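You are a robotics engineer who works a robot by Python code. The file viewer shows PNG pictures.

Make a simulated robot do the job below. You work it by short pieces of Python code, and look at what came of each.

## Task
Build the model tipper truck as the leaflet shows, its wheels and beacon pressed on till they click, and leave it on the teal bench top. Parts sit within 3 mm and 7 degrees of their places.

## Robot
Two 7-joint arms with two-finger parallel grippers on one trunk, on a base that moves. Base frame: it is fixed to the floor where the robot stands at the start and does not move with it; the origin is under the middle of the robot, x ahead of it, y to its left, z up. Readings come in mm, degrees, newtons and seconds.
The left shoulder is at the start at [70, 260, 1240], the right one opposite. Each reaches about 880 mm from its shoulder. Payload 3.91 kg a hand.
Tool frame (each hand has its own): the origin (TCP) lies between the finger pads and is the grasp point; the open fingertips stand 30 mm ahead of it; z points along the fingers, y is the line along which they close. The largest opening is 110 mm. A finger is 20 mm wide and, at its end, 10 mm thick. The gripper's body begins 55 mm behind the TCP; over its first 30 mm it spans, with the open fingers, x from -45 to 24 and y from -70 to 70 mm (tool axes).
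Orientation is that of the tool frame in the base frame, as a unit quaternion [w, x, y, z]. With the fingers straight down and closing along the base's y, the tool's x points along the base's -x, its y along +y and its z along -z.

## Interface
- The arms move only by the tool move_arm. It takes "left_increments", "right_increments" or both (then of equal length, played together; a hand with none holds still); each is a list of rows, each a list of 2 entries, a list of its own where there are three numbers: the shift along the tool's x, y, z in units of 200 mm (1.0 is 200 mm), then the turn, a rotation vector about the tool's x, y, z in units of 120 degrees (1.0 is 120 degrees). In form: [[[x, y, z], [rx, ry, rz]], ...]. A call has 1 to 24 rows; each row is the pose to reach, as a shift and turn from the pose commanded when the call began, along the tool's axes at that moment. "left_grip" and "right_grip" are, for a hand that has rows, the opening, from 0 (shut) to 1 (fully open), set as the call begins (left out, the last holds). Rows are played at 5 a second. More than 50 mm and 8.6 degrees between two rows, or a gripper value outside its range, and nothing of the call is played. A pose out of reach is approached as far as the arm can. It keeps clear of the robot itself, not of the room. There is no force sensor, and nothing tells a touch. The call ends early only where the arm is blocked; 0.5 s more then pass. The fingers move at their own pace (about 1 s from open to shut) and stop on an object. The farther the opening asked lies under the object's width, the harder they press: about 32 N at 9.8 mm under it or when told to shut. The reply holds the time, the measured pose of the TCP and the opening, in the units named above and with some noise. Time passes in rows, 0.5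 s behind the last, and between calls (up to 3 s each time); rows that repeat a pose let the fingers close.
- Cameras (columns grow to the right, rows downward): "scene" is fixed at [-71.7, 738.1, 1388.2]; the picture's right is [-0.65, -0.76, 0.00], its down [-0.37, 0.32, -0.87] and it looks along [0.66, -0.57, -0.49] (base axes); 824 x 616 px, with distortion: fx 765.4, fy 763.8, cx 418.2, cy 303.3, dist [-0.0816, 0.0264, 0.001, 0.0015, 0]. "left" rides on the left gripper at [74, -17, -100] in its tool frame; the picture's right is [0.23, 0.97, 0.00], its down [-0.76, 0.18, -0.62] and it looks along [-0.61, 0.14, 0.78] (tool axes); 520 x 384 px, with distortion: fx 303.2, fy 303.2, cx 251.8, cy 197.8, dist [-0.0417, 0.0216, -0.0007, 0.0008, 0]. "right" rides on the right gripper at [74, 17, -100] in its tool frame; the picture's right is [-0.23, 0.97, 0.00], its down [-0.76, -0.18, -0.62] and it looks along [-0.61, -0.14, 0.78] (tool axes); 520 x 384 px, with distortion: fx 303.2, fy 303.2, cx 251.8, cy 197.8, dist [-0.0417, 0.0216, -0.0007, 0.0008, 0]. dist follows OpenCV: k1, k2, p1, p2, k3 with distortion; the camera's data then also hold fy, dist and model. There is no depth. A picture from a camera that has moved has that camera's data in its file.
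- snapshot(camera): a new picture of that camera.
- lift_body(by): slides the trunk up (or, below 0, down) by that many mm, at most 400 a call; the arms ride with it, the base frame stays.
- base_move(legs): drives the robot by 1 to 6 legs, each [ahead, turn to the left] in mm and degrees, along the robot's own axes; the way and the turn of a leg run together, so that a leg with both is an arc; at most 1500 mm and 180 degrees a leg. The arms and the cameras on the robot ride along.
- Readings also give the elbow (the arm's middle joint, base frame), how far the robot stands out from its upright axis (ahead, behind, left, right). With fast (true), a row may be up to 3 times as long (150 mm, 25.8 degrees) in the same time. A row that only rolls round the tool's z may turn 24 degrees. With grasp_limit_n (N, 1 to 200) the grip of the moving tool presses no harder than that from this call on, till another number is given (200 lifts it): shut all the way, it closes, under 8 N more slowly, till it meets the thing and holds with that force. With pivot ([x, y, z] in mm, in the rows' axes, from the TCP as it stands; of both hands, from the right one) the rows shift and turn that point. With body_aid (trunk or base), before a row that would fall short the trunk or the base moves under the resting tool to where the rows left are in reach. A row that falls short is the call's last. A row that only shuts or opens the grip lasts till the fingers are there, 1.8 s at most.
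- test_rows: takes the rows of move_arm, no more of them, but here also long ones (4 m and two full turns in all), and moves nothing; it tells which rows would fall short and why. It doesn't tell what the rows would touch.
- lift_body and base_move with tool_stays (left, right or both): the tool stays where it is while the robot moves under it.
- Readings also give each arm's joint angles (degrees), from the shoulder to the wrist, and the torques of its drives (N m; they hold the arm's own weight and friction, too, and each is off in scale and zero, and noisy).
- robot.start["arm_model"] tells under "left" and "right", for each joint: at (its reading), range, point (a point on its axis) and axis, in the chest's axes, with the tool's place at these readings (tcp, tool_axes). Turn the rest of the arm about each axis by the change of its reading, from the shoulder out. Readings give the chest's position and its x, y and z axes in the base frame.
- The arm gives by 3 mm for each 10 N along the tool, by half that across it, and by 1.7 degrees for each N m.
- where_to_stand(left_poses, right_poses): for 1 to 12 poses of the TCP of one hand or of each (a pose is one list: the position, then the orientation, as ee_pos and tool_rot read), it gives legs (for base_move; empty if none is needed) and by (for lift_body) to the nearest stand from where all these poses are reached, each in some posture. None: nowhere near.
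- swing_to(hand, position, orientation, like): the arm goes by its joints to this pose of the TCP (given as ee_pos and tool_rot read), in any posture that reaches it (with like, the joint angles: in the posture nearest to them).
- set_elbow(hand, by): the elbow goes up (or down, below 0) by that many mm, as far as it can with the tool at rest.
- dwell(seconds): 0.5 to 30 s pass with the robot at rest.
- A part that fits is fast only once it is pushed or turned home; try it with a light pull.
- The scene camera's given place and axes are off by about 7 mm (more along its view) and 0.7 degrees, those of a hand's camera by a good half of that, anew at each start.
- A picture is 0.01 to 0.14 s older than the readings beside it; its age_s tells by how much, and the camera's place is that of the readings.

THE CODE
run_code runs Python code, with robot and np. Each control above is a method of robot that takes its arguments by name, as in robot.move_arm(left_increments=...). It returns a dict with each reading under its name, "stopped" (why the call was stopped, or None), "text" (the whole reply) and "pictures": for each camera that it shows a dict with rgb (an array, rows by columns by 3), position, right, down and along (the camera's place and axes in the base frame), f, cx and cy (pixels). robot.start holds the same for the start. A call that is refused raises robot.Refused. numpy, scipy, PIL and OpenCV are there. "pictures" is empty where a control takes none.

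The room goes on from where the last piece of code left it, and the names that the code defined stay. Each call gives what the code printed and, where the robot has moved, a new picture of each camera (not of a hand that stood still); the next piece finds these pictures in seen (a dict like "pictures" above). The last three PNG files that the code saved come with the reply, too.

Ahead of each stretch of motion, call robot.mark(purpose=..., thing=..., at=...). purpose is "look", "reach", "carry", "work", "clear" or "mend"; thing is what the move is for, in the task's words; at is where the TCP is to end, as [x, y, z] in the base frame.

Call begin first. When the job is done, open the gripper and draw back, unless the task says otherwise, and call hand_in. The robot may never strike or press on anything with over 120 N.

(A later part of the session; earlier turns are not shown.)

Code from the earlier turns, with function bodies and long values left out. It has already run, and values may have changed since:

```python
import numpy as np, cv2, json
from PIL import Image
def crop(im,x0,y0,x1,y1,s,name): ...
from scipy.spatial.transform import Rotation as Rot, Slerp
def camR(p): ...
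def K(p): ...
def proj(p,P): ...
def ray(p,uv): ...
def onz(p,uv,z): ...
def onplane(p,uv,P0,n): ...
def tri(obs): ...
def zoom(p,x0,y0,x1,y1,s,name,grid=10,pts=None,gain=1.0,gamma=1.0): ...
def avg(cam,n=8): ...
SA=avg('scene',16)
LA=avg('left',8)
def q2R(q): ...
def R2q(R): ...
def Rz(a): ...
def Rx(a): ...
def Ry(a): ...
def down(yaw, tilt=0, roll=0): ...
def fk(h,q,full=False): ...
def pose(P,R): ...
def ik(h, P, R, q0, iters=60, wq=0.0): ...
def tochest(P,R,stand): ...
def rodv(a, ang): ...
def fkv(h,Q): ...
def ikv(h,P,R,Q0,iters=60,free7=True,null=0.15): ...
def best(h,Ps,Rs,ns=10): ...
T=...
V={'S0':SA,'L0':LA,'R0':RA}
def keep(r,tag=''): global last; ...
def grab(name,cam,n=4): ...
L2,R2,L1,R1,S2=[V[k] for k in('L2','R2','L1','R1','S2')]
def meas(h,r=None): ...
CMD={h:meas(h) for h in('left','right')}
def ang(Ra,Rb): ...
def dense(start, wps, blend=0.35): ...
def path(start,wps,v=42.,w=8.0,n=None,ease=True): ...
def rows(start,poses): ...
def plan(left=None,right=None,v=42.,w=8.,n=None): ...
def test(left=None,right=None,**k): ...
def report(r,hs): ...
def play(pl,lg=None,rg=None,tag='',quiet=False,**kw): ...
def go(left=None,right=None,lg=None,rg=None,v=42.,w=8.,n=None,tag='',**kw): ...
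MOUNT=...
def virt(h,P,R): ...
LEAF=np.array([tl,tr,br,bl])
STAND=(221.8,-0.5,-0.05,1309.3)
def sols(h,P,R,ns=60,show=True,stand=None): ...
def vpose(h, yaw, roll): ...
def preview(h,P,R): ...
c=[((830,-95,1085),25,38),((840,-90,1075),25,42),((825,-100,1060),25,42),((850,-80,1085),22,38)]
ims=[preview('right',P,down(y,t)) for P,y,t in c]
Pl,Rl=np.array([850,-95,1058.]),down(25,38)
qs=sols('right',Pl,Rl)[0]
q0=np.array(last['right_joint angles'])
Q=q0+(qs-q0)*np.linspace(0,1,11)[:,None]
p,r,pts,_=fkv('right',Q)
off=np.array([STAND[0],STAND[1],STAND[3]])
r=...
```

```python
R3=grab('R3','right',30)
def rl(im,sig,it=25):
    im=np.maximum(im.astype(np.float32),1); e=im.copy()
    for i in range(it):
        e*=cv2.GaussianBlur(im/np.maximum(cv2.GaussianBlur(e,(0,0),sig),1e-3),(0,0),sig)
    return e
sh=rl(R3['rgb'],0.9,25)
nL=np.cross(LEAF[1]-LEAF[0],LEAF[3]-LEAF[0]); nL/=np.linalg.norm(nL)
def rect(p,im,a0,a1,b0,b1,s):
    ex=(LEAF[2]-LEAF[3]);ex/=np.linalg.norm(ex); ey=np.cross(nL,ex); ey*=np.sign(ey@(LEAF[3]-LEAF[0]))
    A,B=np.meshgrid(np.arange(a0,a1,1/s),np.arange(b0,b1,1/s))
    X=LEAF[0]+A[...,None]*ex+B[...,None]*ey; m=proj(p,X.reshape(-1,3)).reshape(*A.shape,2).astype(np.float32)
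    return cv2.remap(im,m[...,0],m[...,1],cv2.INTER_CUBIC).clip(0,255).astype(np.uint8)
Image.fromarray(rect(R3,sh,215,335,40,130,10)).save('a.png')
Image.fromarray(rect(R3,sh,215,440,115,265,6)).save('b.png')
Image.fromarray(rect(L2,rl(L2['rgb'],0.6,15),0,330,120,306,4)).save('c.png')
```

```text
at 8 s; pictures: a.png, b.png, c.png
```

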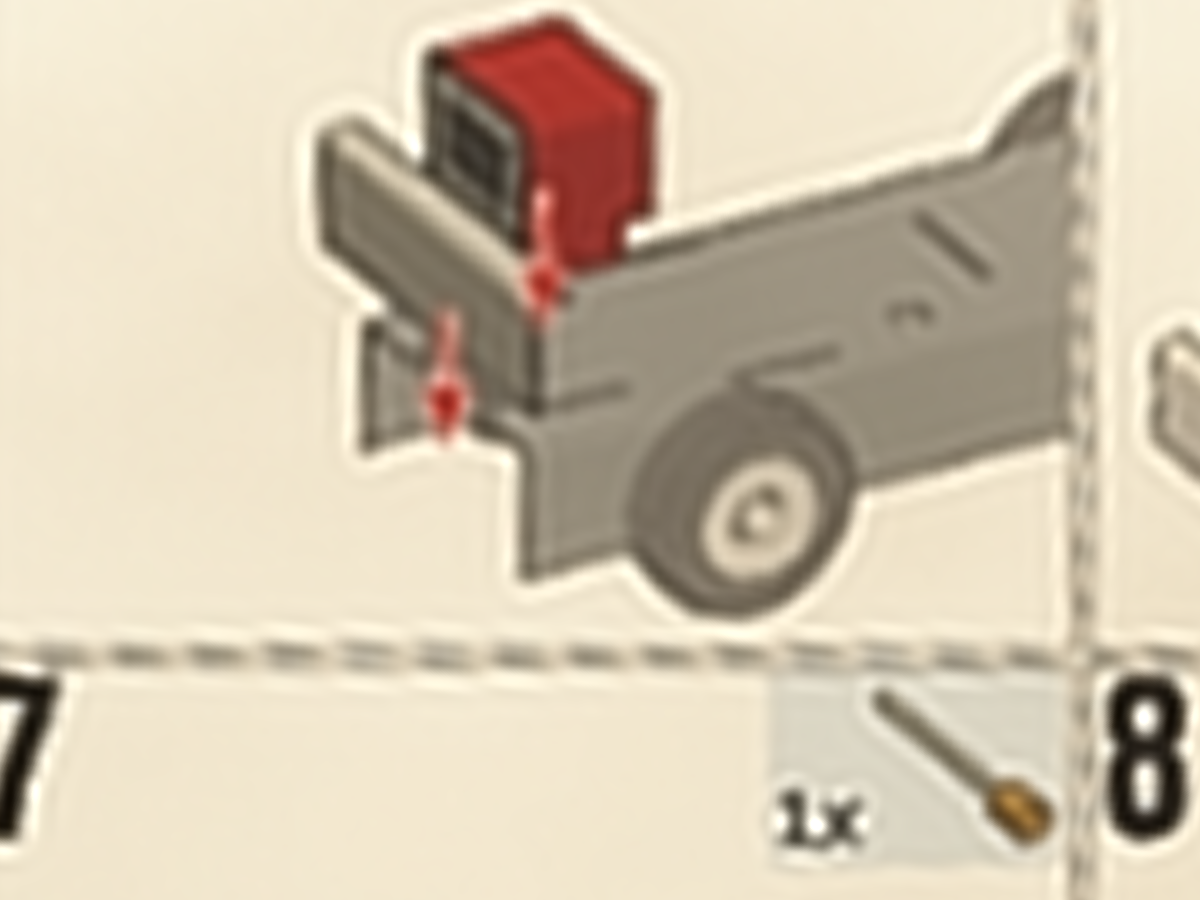

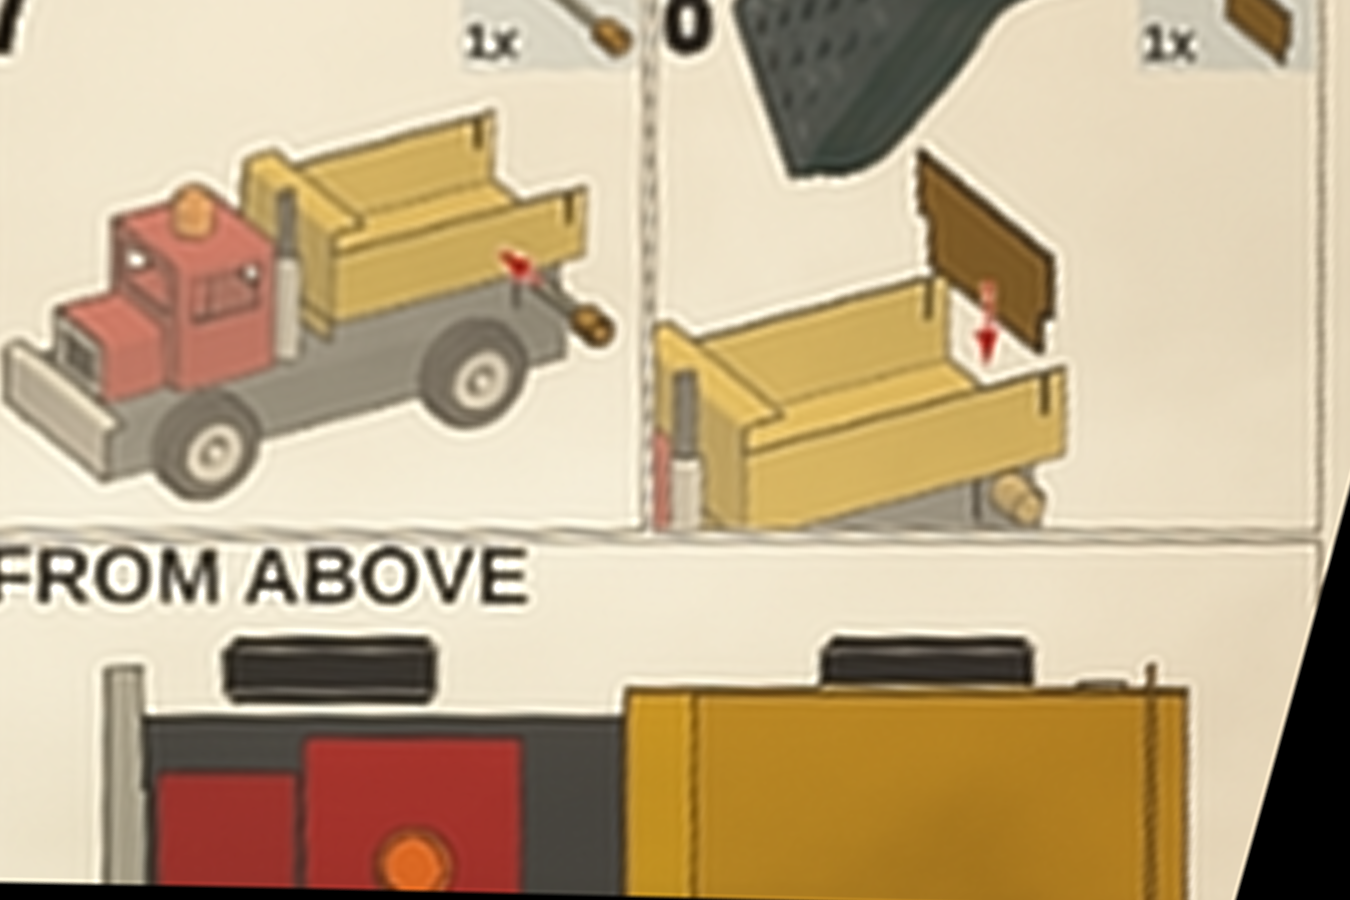

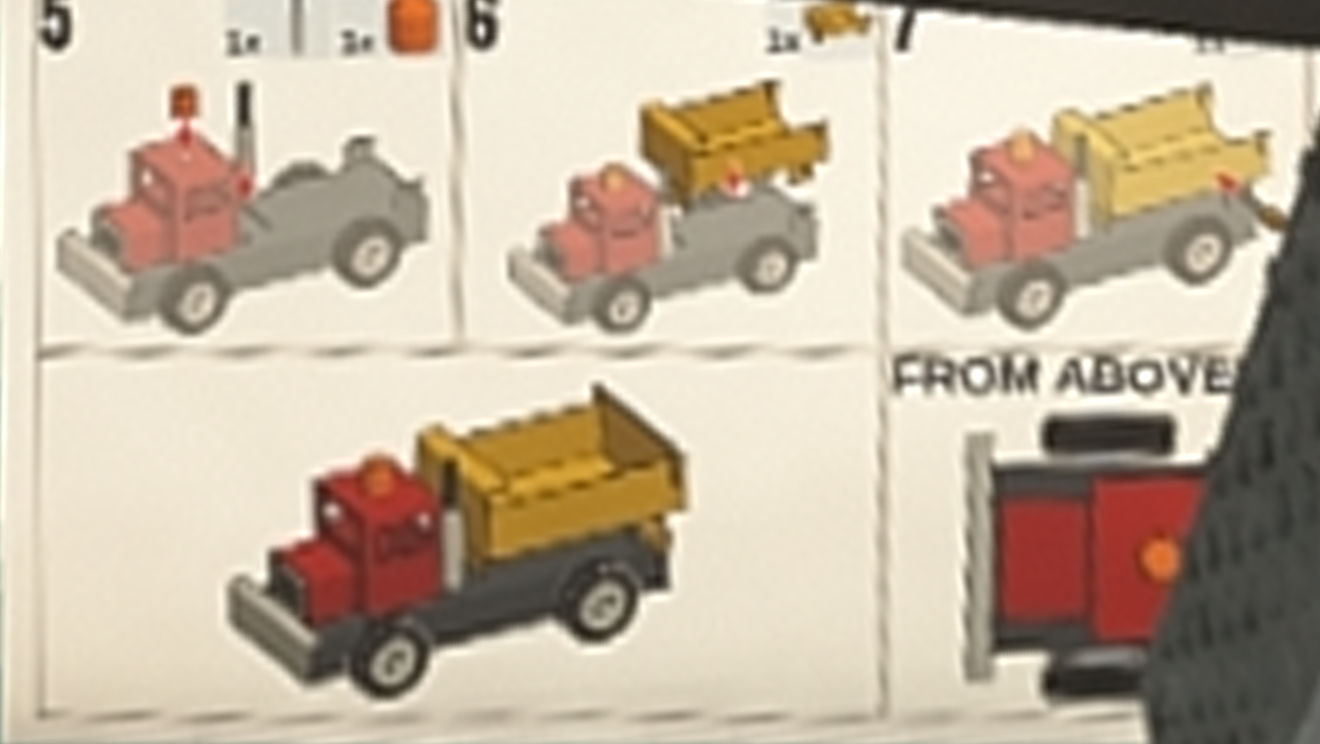

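```python
Rw=[((660,-165,1010),down(68,6))]; Lw=[((585,60,1050),down(90))]
test(left=Lw+[((508,95,935),down(170))],right=Rw+[((628,-130,935),down(98))])
r=test(left=Lw,right=Rw)
if 'short' not in r['text']:
    robot.mark(purpose='reach',thing='chassis and first wheel',at=[628,-130,875])
    go(left=Lw,right=Rw,tag='in1'); grab('R4','right',8); grab('L4','left',8); grab('S4','scene')
```

```text
23 rows: every row is in reach
13 rows: every row is in reach
left pos [ 587.    60.4 1050.5] err(tool) [-0.4 -2.  -0.5] rot [ 0.08 -0.24 -0.  ] grip 110.1 q [107.2, 4.9, -108.7, 127.3, -66.4, 3.5, -59.4]
right pos [ 659.8 -165.  1008. ] err(tool) [0.28 0.19 1.98] rot [-0.2  -0.08 -0.1 ] grip 110.1 q [95.5, 28.7, -105.9, 121.9, -70.6, -5.2, 113.7]
t 11.3 stopped None chest [222.3, -0.9, 1306.0]
at 11 s; pictures: scene, right, left
```

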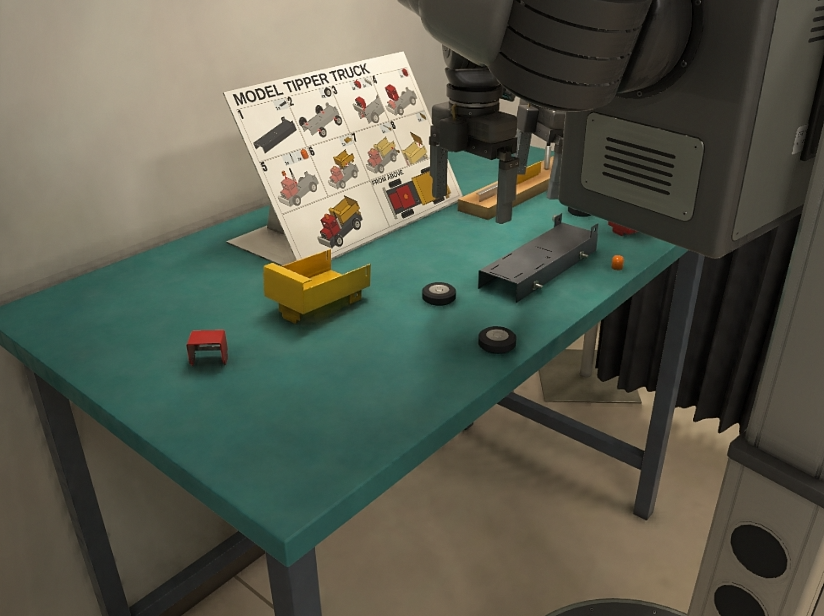

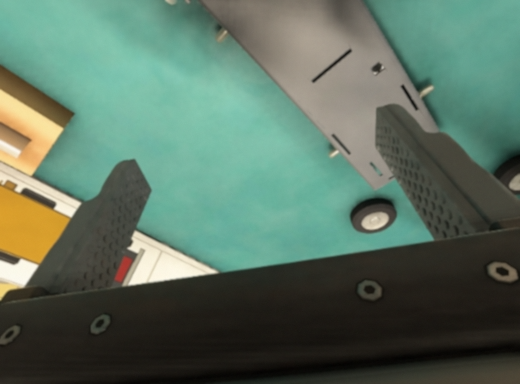

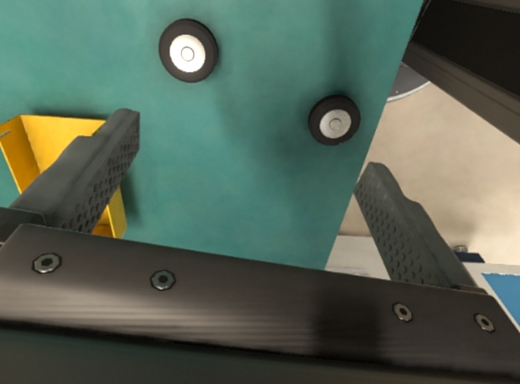

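```python
print(last['text'])
for k,p in V.items():
    if p['cam']=='scene': continue
    h=p['cam']; P,R=meas(h,p['rd']); t=R.T@(p['position']-P); M=camR(p)@R
    rd=p['rd']; pf,rf=fk(h,rd[h+'_joint angles']); C=np.array(rd['chest axes']).T
    print(k,t,np.degrees(Rot.from_matrix(MOUNT[h][1].T@M).as_rotvec()),'fk-meas',C@pf+rd['chest position']-P, np.degrees(Rot.from_matrix((C@rf)@R.T).as_rotvec()))
a=robot.snapshot(camera='right')['pictures']['right'];b=robot.snapshot(camera='right')['pictures']['right'];print(a['position'],b['position'],a['along'],b['along'])
zoom(V['R4'],150,0,450,240,5,'a.png',20)
zoom(V['L4'],140,0,380,160,6,'b.png',20)
```

```text
clock: 11.3
left_ee_pos: [587.0, 60.4, 1050.5]
left_tool_rot: [-0.002, 0.707, -0.707, -0.001]
left_grip_width: 110.1
left_joint angles: [107.2, 4.9, -108.7, 127.3, -66.4, 3.5, -59.4]
left_joint torques: [13.64, 2.41, 4.9, -1.32, -0.1, -0.12, -0.04]
left_elbow: [657.3, 262.2, 1407.0]
right_ee_pos: [659.8, -165.0, 1008.0]
right_tool_rot: [0.043, -0.559, 0.827, 0.031]
right_grip_width: 110.1
right_joint angles: [95.5, 28.7, -105.9, 121.9, -70.6, -5.2, 113.7]
right_joint torques: [20.3, -0.01, 8.31, -1.32, 0.13, -0.03, -0.09]
right_elbow: [636.1, -415.0, 1332.8]
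left joints allow a turn about the tool's z of: [110.0, -230.0]
right joints allow a turn about the tool's z of: [60.0, -290.0]
trunk travel left (down, up): [-820.0, 120.0]
robot x, y, heading: [219.5, -1.0, -0.3]
stands out: [512.0, 284.0, 343.0, 486.0]
chest position: [222.3, -0.9, 1306.0]
chest axes: [[1.0, -0.0016, 0.0001], [0.0016, 1.0, 0.0], [-0.0001, 0.0, 1.0]]
L0 [  71.2  -16.9 -101.1] [-0.01  0.    0.  ] fk-meas [ 1.46 -0.88 -1.12] [-0.02  0.08  0.05]
R0 [  72.2    17.9  -101.64] [-0.06 -0.06  0.03] fk-meas [ 0.56 -0.54 -0.24] [-0.02  0.06  0.01]
L1 [  72.2   -17.4  -101.06] [ 0.05  0.06 -0.01] fk-meas [ 0.38 -0.73 -0.81] [ 0.02 -0.12 -0.04]
R1 [  72.   17. -101.] [ 0.02 -0.02 -0.01] fk-meas [-0.2  -0.98 -0.72] [0.01 0.12 0.01]
L2 [  73.47  -15.95 -102.6 ] [ 0.03 -0.01  0.12] fk-meas [0.74 0.49 1.84] [ 0.01 -0.01  0.1 ]
R2 [  72.23   17.36 -101.24] [-0.01 -0.11 -0.04] fk-meas [0.48 1.28 1.07] [0.07 0.16 0.04]
R3 [ 72.87  15.   -99.68] [ 0.03  0.15 -0.03] fk-meas [ 0.29 -0.21  0.46] [-0.02 -0.04  0.09]
R4 [  72.02   16.6  -100.94] [-0.13 -0.01 -0.04] fk-meas [0.33 0.21 0.21] [-0.06 -0.1  -0.12]
L4 [ 74.48 -17.54 -99.09] [ 0.01 -0.01  0.09] fk-meas [ 0.64 -2.22 -0.57] [-0.12 -0.15  0.18]
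[ 614.  -235.3 1100.8] [ 614.  -235.3 1100.8] [ 0.39  0.58 -0.71] [ 0.39  0.58 -0.71]
at 11 s; pictures: a.png, b.png
```

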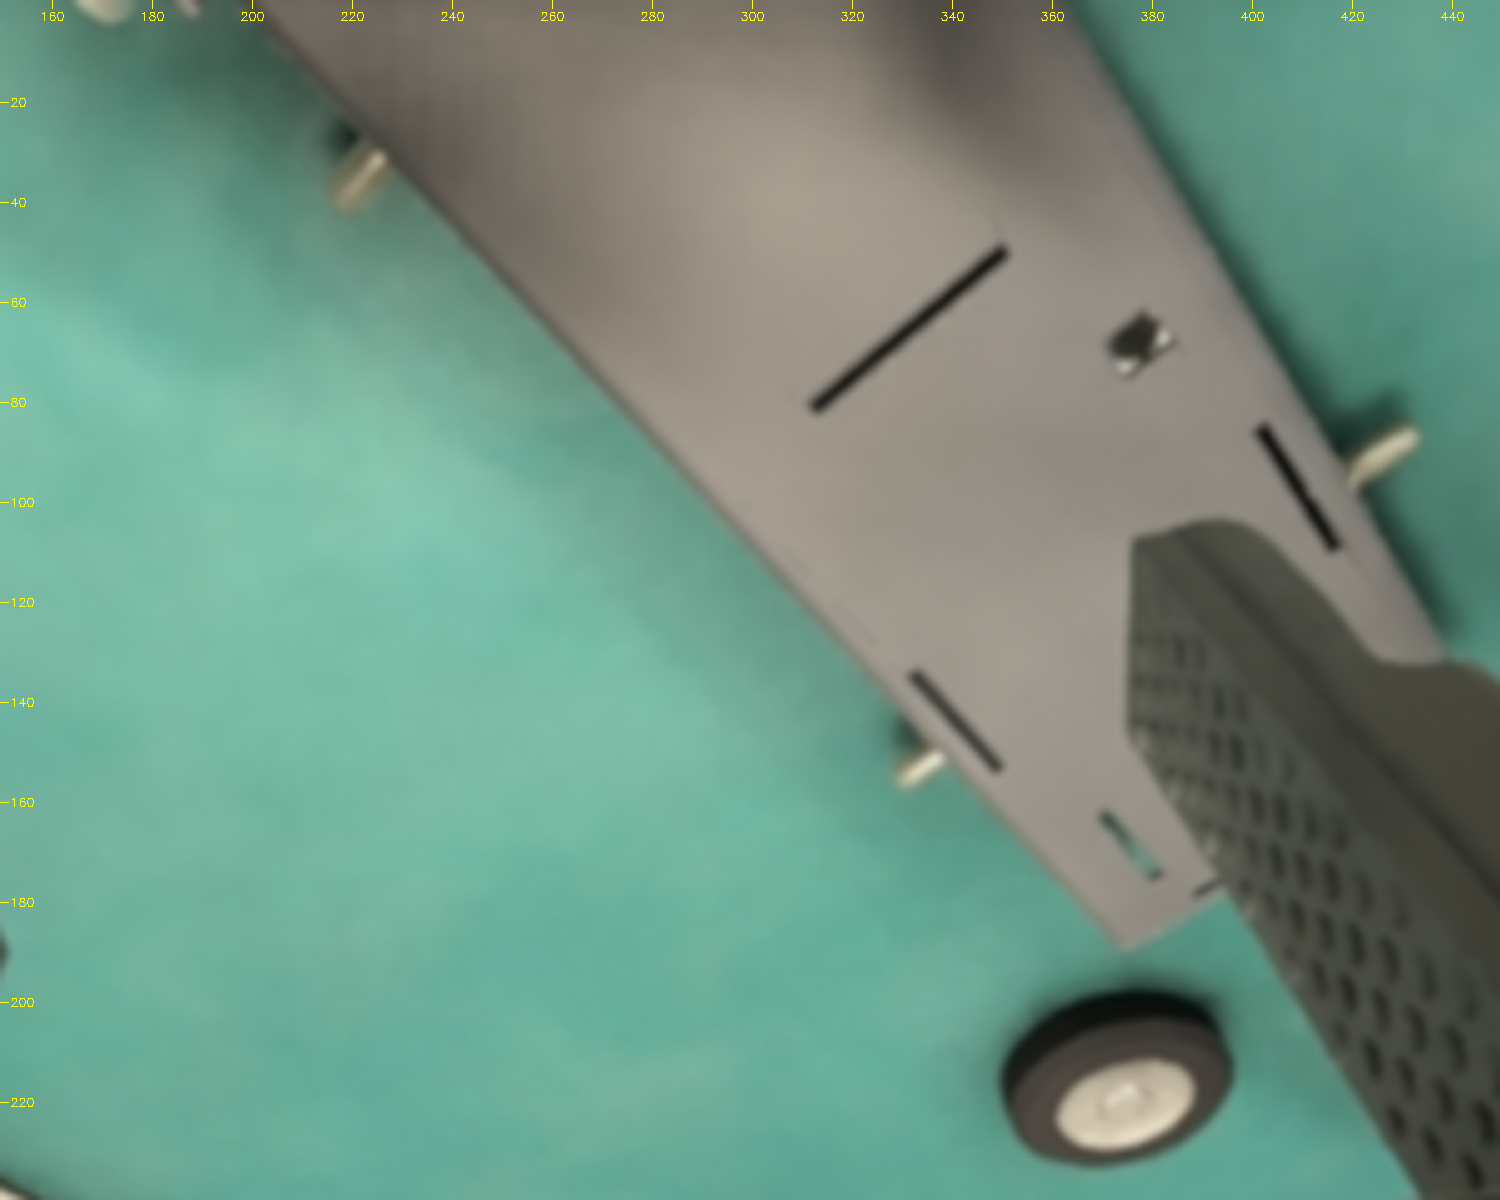

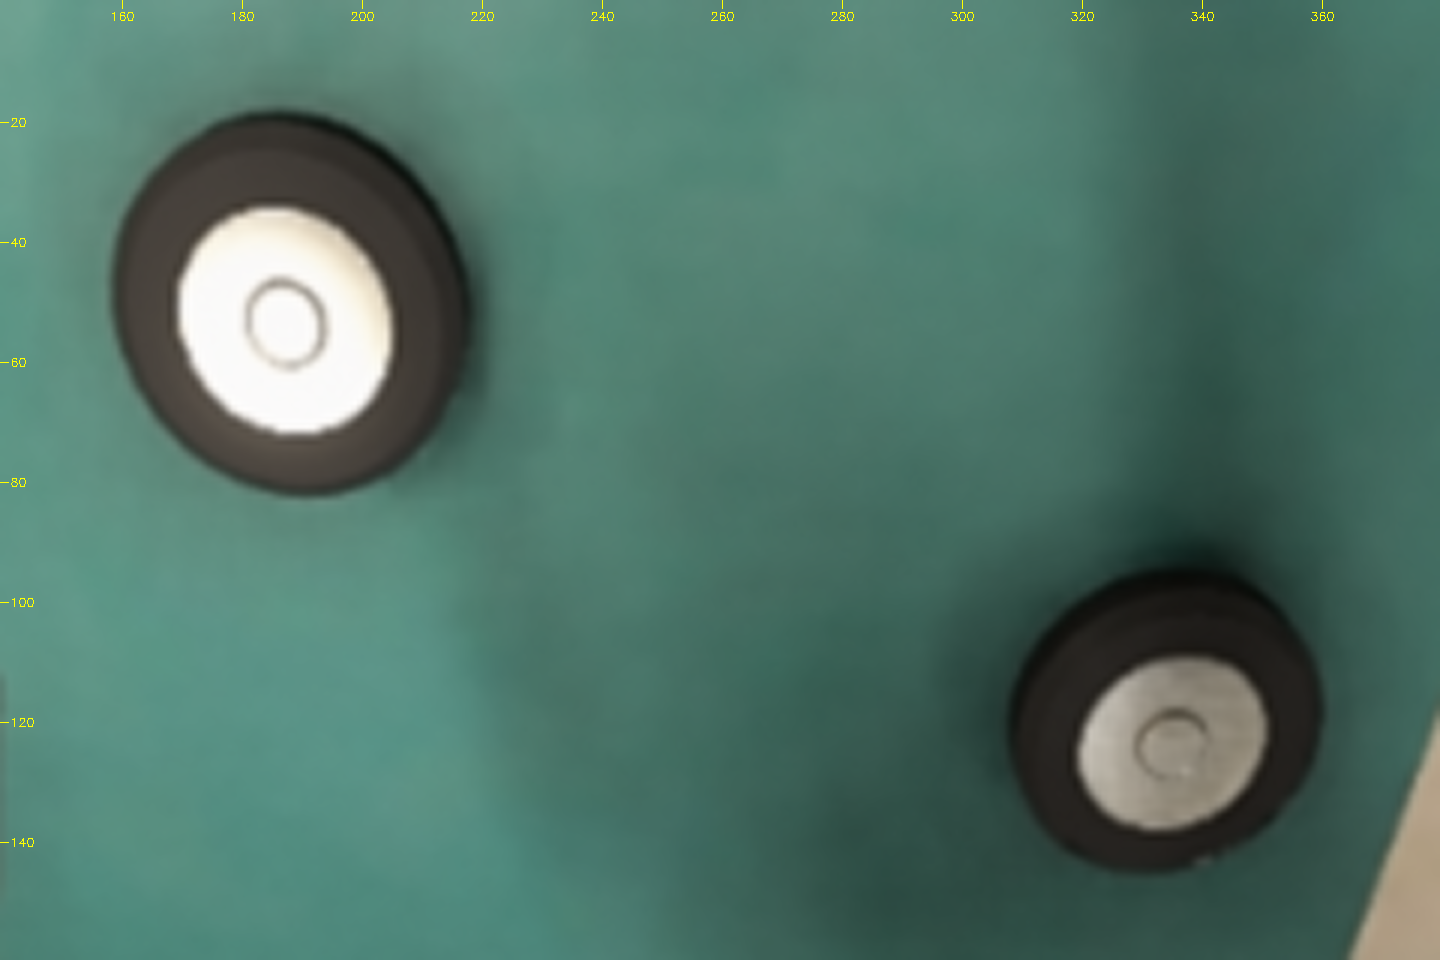

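```python
for h,k in(('left','L4'),('right','R4')):
    p=last['pictures'].get(h)
    if p: print(h,p['position'],p['along'],p['age_s'],'snap',V[k]['position'],V[k]['along'],'seen',seen[h]['position'] if h in seen else None)
    s=robot.snapshot(camera=h)['pictures'][h]; print('now',s['position'],s['age_s'], np.round(s['along'],4),np.round(V[k]['along'],4))
    if p:
        a=cv2.cvtColor(p['rgb'],cv2.COLOR_RGB2GRAY).astype(np.float32)[:110]; b=cv2.cvtColor(V[k]['rgb'],cv2.COLOR_RGB2GRAY)[:110]; c=cv2.cvtColor(s['rgb'],cv2.COLOR_RGB2GRAY).astype(np.float32)[:110]
        for x in(a,c):
            W=np.eye(2,3,dtype=np.float32); print(cv2.findTransformECC(b,x,W,cv2.MOTION_TRANSLATION,(3,100,1e-6))[1][:,2])
    print('cmd cam',virt(h,*CMD[h])['position'])
print(list(last['pictures'].keys()))
```

```text
now [ 604.4  -14.5 1149.3] 0.049 [-0.14  0.61 -0.78] [-0.14  0.61 -0.78]
cmd cam [ 602.  -14. 1150.]
now [ 614.  -235.3 1100.8] 0.034 [ 0.39  0.58 -0.71] [ 0.39  0.58 -0.71]
cmd cam [ 612.75 -236.56 1101.72]
[]
at 11 s; pictures: none, as the robot has not moved
```

```python
def toolcam(h):
    p=dict(V['L0' if h=='left' else 'R0']); t,M=MOUNT[h]; p.update(position=np.array([72.1,t[1],-101.1]),right=M[0],down=M[1],along=M[2]); return p
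def drawpoly(c,uv,x0,y0,s,col=(255,0,255),closed=False):
    q=((np.array(uv)-[x0,y0]+.5)*s-.5)*16
    cv2.polylines(c,[np.clip(q,-1e6,1e6).round().astype(np.int32)],closed,col,1,cv2.LINE_AA,4)
for h,k,nm in(('left','L2','a.png'),('right','R4','b.png')):
    c=zoom(V[k],0,80,520,320,3,None,20,gamma=.7); p=toolcam(h)
    for sg in(1,-1):
        pts=np.array([[10,55*sg,-55],[10,55*sg,30],[-10,55*sg,30],[-10,55*sg,-55]])
        drawpoly(c,proj(p,np.vstack([np.linspace(a,b,10) for a,b in zip(pts[:-1],pts[1:])])),0,80,3)
    Image.fromarray(c).save(nm)
R4=V['R4']
for n,uv in dict(t1=(312.5,81),t2=(350.5,49.7),ex=(377,68),cL0=(402,85),cL1=(416.5,109),cR0=(332,134.5),cR1=(349.5,153.5),nR0=(370,162.5),nR1=(381,175),bR=(388.5,178.5),FR=(375,190)).items(): print(n,onz(R4,uv,873))
for n,uv in dict(nL0=(161,127.7),nL1=(176.5,128.7),nR0=(164,155.5),nR1=(178.5,156.3),bL=(183.3,131),bR=(184.3,154.5),cR0=(149.5,159),FL=(186.5,119),FR=(188.5,163)).items(): print(n,onz(LA,uv,873))
```

```text
t1 [ 627.35 -124.64  873.  ]
t2 [ 594.08 -129.47  873.  ]
ex [ 582.65 -105.34  873.  ]
cL0 [570.76 -80.74 873.  ]
cL1 [566.62 -52.46 873.  ]
cR0 [635.47 -71.17 873.  ]
cR1 [630.79 -42.39 873.  ]
nR0 [618.68 -20.55 873.  ]
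nR1 [615.09   1.47 873.  ]
bR [610.31  10.67 873.  ]
FR [627.01  18.11 873.  ]
nL0 [590.11 -50.33 873.  ]
nL1 [586.82 -29.17 873.  ]
nR0 [634.15 -43.85 873.  ]
nR1 [630.69 -22.78 873.  ]
bL [588.2  -19.61 873.  ]
bR [625.69 -14.69 873.  ]
cR0 [645.12 -64.72 873.  ]
FL [569.37 -17.02 873.  ]
FR [638.98  -7.16 873.  ]
at 11 s; pictures: a.png, b.png
```

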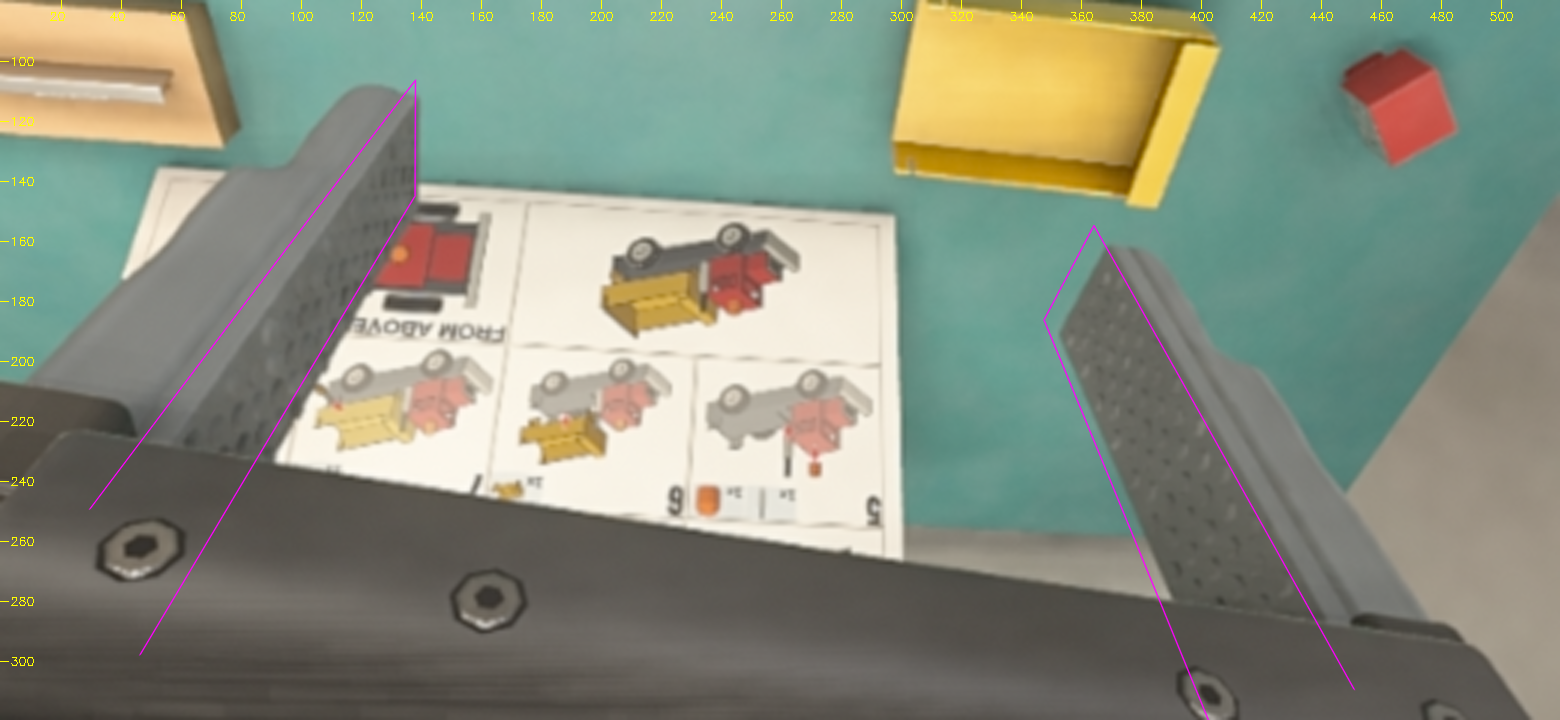

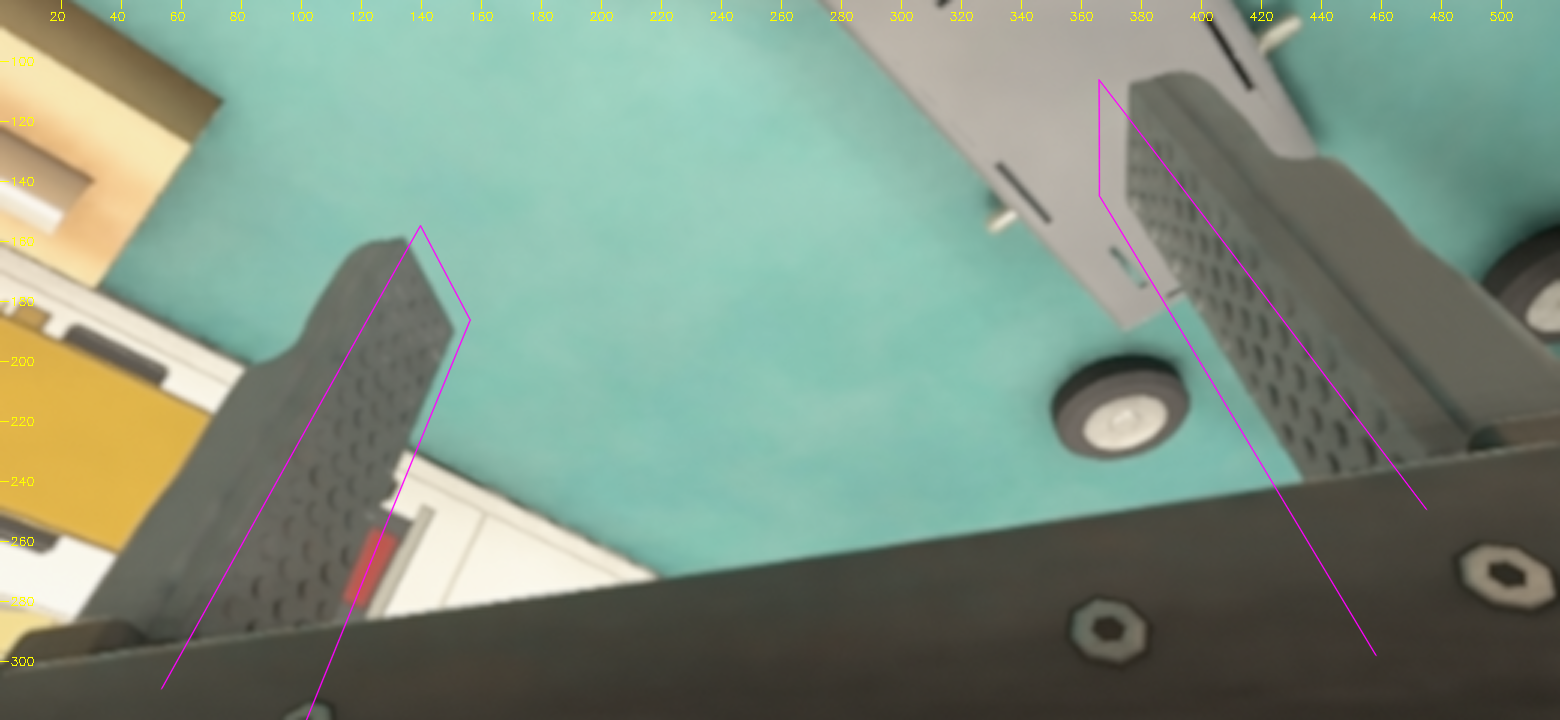

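```python
open('ba.py','w').write('''
import numpy as np, cv2
from scipy.spatial.transform import Rotation as Rot
from scipy.ndimage import map_coordinates, gaussian_filter
def rv(v):
    v=np.radians(np.asarray(v,float)); t=np.linalg.norm(v)
    if t<1e-12: return np.eye(3)
    k=v/t; K=np.array([[0,-k[2],k[1]],[k[2],0,-k[0]],[-k[1],k[0],0]]); return np.eye(3)+np.sin(t)*K+(1-np.cos(t))*K@K
def T(P,R):
    M=np.eye(4); M[:3,:3]=R; M[:3,3]=P; return M
def inv(M): return T(-M[:3,:3].T@M[:3,3],M[:3,:3].T)
def D6(v): return T(v[:3],rv(v[3:6]))
def to6(M): return np.r_[M[:3,3],np.degrees(Rot.from_matrix(M[:3,:3]).as_rotvec())]
def ap(M,X): return np.asarray(X,float)@M[:3,:3].T+M[:3,3]
def pj(p,c):
    z=np.maximum(c[:,2],1e-3); x=c[:,0]/z; y=c[:,1]/z; k1,k2,p1,p2,_=p['dist']; r2=np.minimum(x*x+y*y,4); f=1+k1*r2+k2*r2*r2
    return np.c_[p['f']*(x*f+2*p1*x*y+p2*(r2+2*x*x))+p['cx'],p['fy']*(y*f+p1*(r2+2*y*y)+2*p2*x*y)+p['cy']]
class BA:
    def __init__(s): s.x={}; s.mu={}; s.sg={}; s.T0={}; s.obs={}; s.names={}; s.cov=None
    def par(s,n,mu,sg,names=None):
        s.x[n]=np.array(mu,float); s.mu[n]=np.array(mu,float); s.sg[n]=np.broadcast_to(np.array(sg,float),s.x[n].shape).copy()
        if names: s.names[n]=list(names)
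    def frame(s,n,M,sg): s.T0[n]=np.array(M); s.par(n,np.zeros(6),sg)
    def dims(s,n,d): s.par(n,[v[0] for v in d.values()],[v[1] for v in d.values()],d.keys())
    def d(s,n): return dict(zip(s.names[n],s.x[n]))
    def F(s,chain):
        M=np.eye(4)
        for n in chain: M=M@s.T0[n]@D6(s.x[n])
        return M
    def add(s,key,deps,fn,c=2.0): s.obs[key]=(list(dict.fromkeys(deps)),fn,c)
    def solve(s,keys=None,free=None,it=6,verbose=False):
        keys=[k for k in (keys or s.obs) if k in s.obs]
        used=list(dict.fromkeys(n for k in keys for n in s.obs[k][0]))
        if free is not None: used=[n for n in used if n in free]
        idx={};N=0
        for n in used: idx[n]=np.arange(N,N+len(s.x[n])); N+=len(s.x[n])
        for i in range(it):
            H=np.zeros((N,N)); g=np.zeros(N); cost=0
            for n in used:
                w=1/np.maximum(s.sg[n],1e-5)**2; H[idx[n],idx[n]]+=w; g[idx[n]]+=w*(s.x[n]-s.mu[n]); cost+=(w*(s.x[n]-s.mu[n])**2).sum()
            for k in keys:
                deps,fn,c=s.obs[k]; r=fn()
                if len(r)==0: continue
                cols=[];J=[]
                for n in deps:
                    if n not in idx: continue
                    for j in range(len(s.x[n])):
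                        if s.sg[n][j]<1e-4: continue
                        s.x[n][j]+=1e-3; J.append((fn()-r)/1e-3); s.x[n][j]-=1e-3; cols.append(idx[n][j])
                if not cols: continue
                J=np.array(J); w=1/(1+(r/c)**2); H[np.ix_(cols,cols)]+=(J*w)@J.T; g[cols]+=J@(w*r); cost+=(c*c*np.log1p((r/c)**2)).sum()
            dx=-np.linalg.solve(H,g)
            for n in used: s.x[n]+=dx[idx[n]]
            if verbose: print(i,round(cost,1),np.abs(dx).max().round(3))
            if np.abs(dx).max()<5e-3: break
        s.cov=np.linalg.inv(H); s.idx=idx; return cost
    def sd(s,n): return np.sqrt(np.diag(s.cov)[s.idx[n]])
''')
import importlib,sys; sys.path.insert(0,'.'); import ba; importlib.reload(ba)
from ba import *
B=BA()
MT={h:T([72.1,MOUNT[h][0][1],-101.1],camR(toolcam(h)).T) for h in('left','right')}
for h in MT: B.frame('m_'+h,MT[h],[3]*3+[.4]*3)
B.frame('m_scene',T(SA['position'],camR(SA).T),[6,6,9,.6,.6,.6])
def reg(k,sig=(.6,.6,.6,.1,.1,.1)):
    p=V[k]; h=p['cam']
    if h=='scene': p['chain']=['m_scene']; return
    A=T(*meas(h,p['rd'])); C=T(p['position'],camR(p).T)@inv(MT[h])
    M=A@D6(to6(inv(A)@C)*.6); B.frame('v_'+k,M,sig); p['chain']=['v_'+k,'m_'+h]
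for k in V: reg(k)
def cam(k):
    p=dict(V[k]); M=B.F(p['chain']); p.update(position=M[:3,3],right=M[:3,0],down=M[:3,1],along=M[:3,2]); return p
def ptobs(k,name,uv,sig=.6):
    p=V[k]; n='p_'+name; uv=np.array(uv,float)
    B.add(('pt',k,name),p['chain']+[n],lambda:(pj(p,ap(inv(B.F(p['chain'])),B.x[n][None]))[0]-uv)/sig)
zoom(V['L1'],0,0,380,260,4,'a.png',20); zoom(V['R1'],200,40,520,290,4,'b.png',20)
```

```text
at 11 s; pictures: a.png, b.png
```

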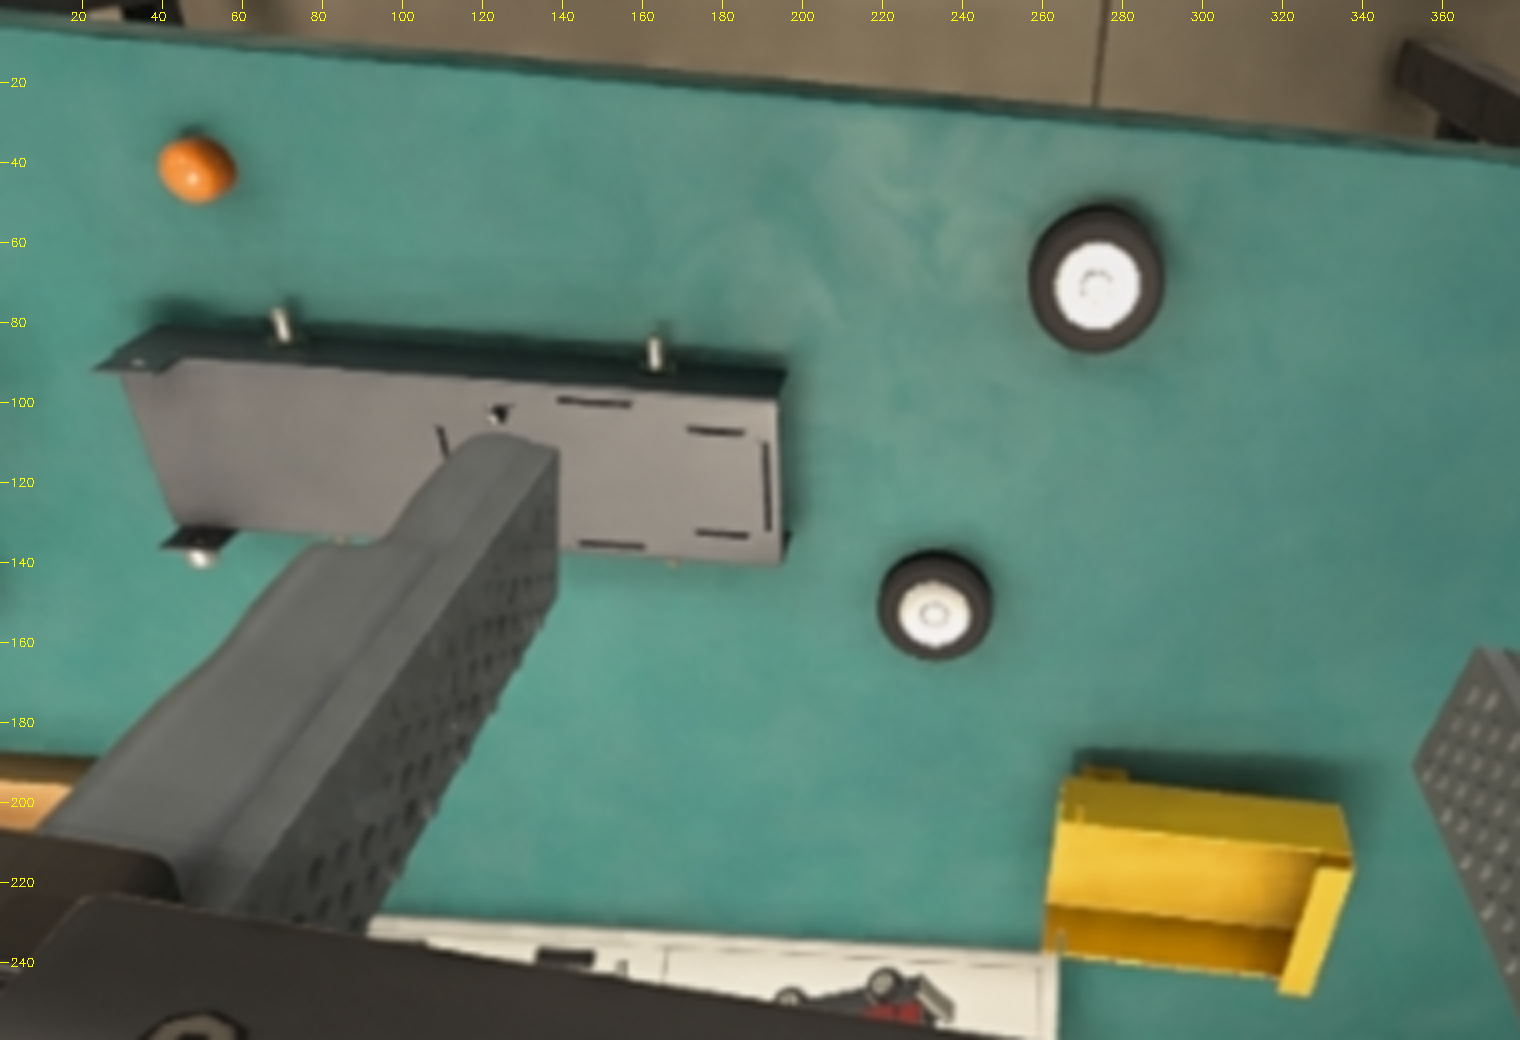

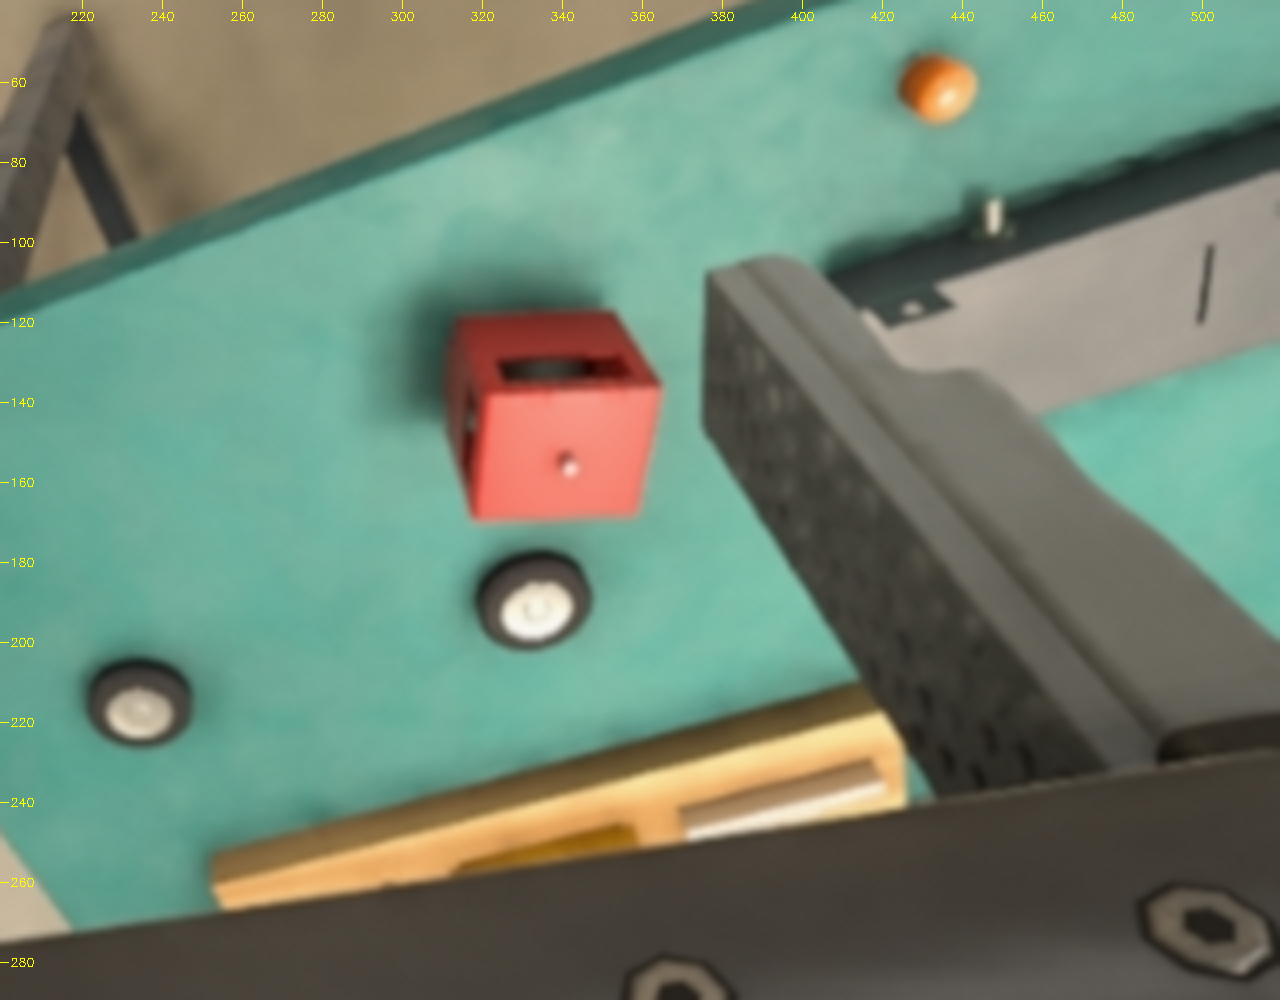

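```python
PT={
'A':dict(S0=(497,335.5),L0=(277.3,86.8),L1=(273.4,70.5),L4=(335,123.2)),
'B':dict(S0=(439,289.7),L0=(231.3,175.6),L1=(232.7,152.4),L2=(268,5.5),L4=(187,53),R4=(374.4,220.2)),
'C':dict(S0=(581.3,203),R0=(342.6,218.4),R1=(333.5,191.5),R2=(323.2,60)),
'D':dict(S0=(630.5,179),R0=(232.5,244.7),R1=(233.8,217.5),R2=(194.5,105)),
'beacon':dict(S0=(617.3,262),L0=(18.7,54),L1=(48.3,41.5),R0=(462,77),R1=(433.5,61.3)),
'FL':dict(S0=(516.7,283.3),L0=(186.3,119),L1=(193.3,99.5)),
'FR':dict(S0=(478.7,270.2),L0=(188.5,163.3),L1=(194.7,140.2),R4=(375,189.8)),
'FLb':dict(S0=(516.2,302),L0=(189.3,109.5),L1=(196,91.3)),
'cabL':dict(S0=(539.3,266),L1=(148,99.7),R4=(409.2,97)),
'cabR':dict(S0=(506.5,255.8),L1=(152,135.3),R4=(340.6,143.8)),
'bonR':dict(S0=(494.2,266.8),L0=(171.2,155.6),L1=(179.5,132.6),R4=(375.5,168.6)),
'tipL':dict(S0=(551.3,251),L0=(90.3,126.7),L1=(108.8,106),R1=(501.8,100.8),R4=(350.5,49.5)),
'tipR':dict(S0=(534.5,245.7),R1=(499.3,120),R4=(312.3,81)),
'blkNL':dict(S0=(488.3,207.3),L2=(60.5,84),R2=(444.5,100.5),R1=(420,217)),
'blkNLb':dict(S0=(488,219),L2=(67.7,79.7),R2=(436,94.5)),
'blkFL':dict(S0=(457.8,198.7),L2=(73.7,128.5)),
'blkNR':dict(S0=(581.3,162),R2=(222.7,174.5),R1=(252.5,260.5)),
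'leafBL':dict(L2=(297.6,151.2),L1=(263.6,238)),
'cabFL':dict(S0=(632.3,199.8),R0=(382.3,163.7),R1=(364.7,135.3)),
'cabFR':dict(S0=(656.5,194),R0=(331,165),R1=(321,137)),
'tipcan':dict(S0=(302.7,282.7),L0=(347.5,245),L1=(338,216.5),L2=(406.3,95.5)),
}
for n,o in PT.items():
    X,_=tri([(cam(k),uv) for k,uv in o.items()]); B.par('p_'+n,X,100)
    for k,uv in o.items(): ptobs(k,n,uv,1.5 if n=='beacon' else .6)
B.solve(it=15,verbose=True)
for n in('m_left','m_right','m_scene'): print(n,B.x[n],B.sd(n))
for n,o in PT.items(): print(n,B.x['p_'+n],B.sd('p_'+n),{k:round(float(np.linalg.norm(B.obs['pt',k,n][1]()))*.6,1) for k in o})
```

```text
0 929.6 27.596
1 74.9 3.12
2 46.4 0.81
3 43.3 0.751
4 41.0 0.542
5 39.7 0.206
6 39.5 0.048
7 39.5 0.01
8 39.5 0.002
m_left [-0.36 -1.51 -1.89 -0.28  0.07 -0.06] [1.6  1.91 1.98 0.24 0.23 0.18]
m_right [ 1.1   0.49  3.82 -0.14 -0.17 -0.18] [1.43 1.95 1.93 0.23 0.21 0.16]
m_scene [ 5.23 -4.96 -9.91  0.36  0.5   0.4 ] [3.55 3.92 4.51 0.2  0.18 0.23]
A [497.77  90.52 876.79] [0.87 0.85 2.38] {'S0': 0.2, 'L0': 0.2, 'L1': 0.2, 'L4': 0.2}
B [644.01  59.55 877.11] [0.81 0.87 2.5 ] {'S0': 0.5, 'L0': 0.3, 'L1': 0.2, 'L2': 0.3, 'L4': 0.1, 'R4': 0.2}
C [ 717.07 -370.14  879.41] [1.49 1.26 2.87] {'S0': 0.5, 'R0': 0.2, 'R1': 0.4, 'R2': 0.2}
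D [ 736.09 -553.85  879.77] [1.96 1.77 3.29] {'S0': 0.2, 'R0': 0.4, 'R1': 0.2, 'R2': 0.2}
beacon [ 531.6  -224.42  871.83] [1.32 1.32 2.8 ] {'S0': 0.1, 'L0': 0.1, 'L1': 0.0, 'R0': 0.1, 'R1': 0.1}
FL [559.59 -15.09 893.82] [1.13 0.98 2.62] {'S0': 0.1, 'L0': 0.3, 'L1': 0.3}
FR [626.58  -5.12 893.72] [0.89 0.96 2.42] {'S0': 0.1, 'L0': 0.3, 'L1': 0.4, 'R4': 0.5}
FLb [559.05 -15.97 863.15] [1.15 1.03 2.66] {'S0': 0.0, 'L0': 0.2, 'L1': 0.3}
cabL [574.85 -81.4  894.29] [0.89 1.   2.39] {'S0': 0.4, 'L1': 0.6, 'R4': 0.1}
cabR [632.58 -72.66 894.18] [0.9  1.04 2.44] {'S0': 0.2, 'L1': 0.2, 'R4': 0.0}
bonR [618.01 -30.15 894.3 ] [0.88 0.96 2.4 ] {'S0': 0.3, 'L0': 0.3, 'L1': 0.3, 'R4': 0.2}
tipL [ 597.56 -137.63  894.75] [0.91 0.97 2.42] {'S0': 0.2, 'L0': 0.2, 'L1': 0.1, 'R1': 0.1, 'R4': 0.1}
tipR [ 627.5  -132.99  894.45] [0.93 1.06 2.53] {'S0': 0.4, 'R1': 0.1, 'R4': 0.1}
blkNL [ 805.4  -211.84  887.15] [1.39 1.34 2.7 ] {'S0': 0.2, 'L2': 0.4, 'R2': 0.3, 'R1': 4.3}
blkNLb [ 805.66 -212.25  863.88] [1.43 1.38 2.78] {'S0': 0.2, 'L2': 0.3, 'R2': 0.2}
blkFL [ 875.6  -202.48  885.71] [2.43 2.28 3.51] {'S0': 0.4, 'L2': 0.3}
blkNR [ 855.32 -546.72  887.06] [2.43 2.06 3.57] {'S0': 0.1, 'R2': 0.2, 'R1': 0.3}
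leafBL [842.18 166.23 870.68] [3.58 2.2  5.75] {'L2': 0.1, 'L1': 0.1}
cabFL [ 586.77 -331.98  934.06] [1.35 1.09 2.66] {'S0': 0.1, 'R0': 0.2, 'R1': 0.3}
cabFR [ 576.31 -388.95  933.46] [1.47 1.14 2.81] {'S0': 0.0, 'R0': 0.2, 'R1': 0.3}
tipcan [693.45 259.34 937.09] [1.28 1.39 2.63] {'S0': 0.2, 'L0': 1.1, 'L1': 0.3, 'L2': 0.5}
at 11 s; pictures: none, as the robot has not moved
```

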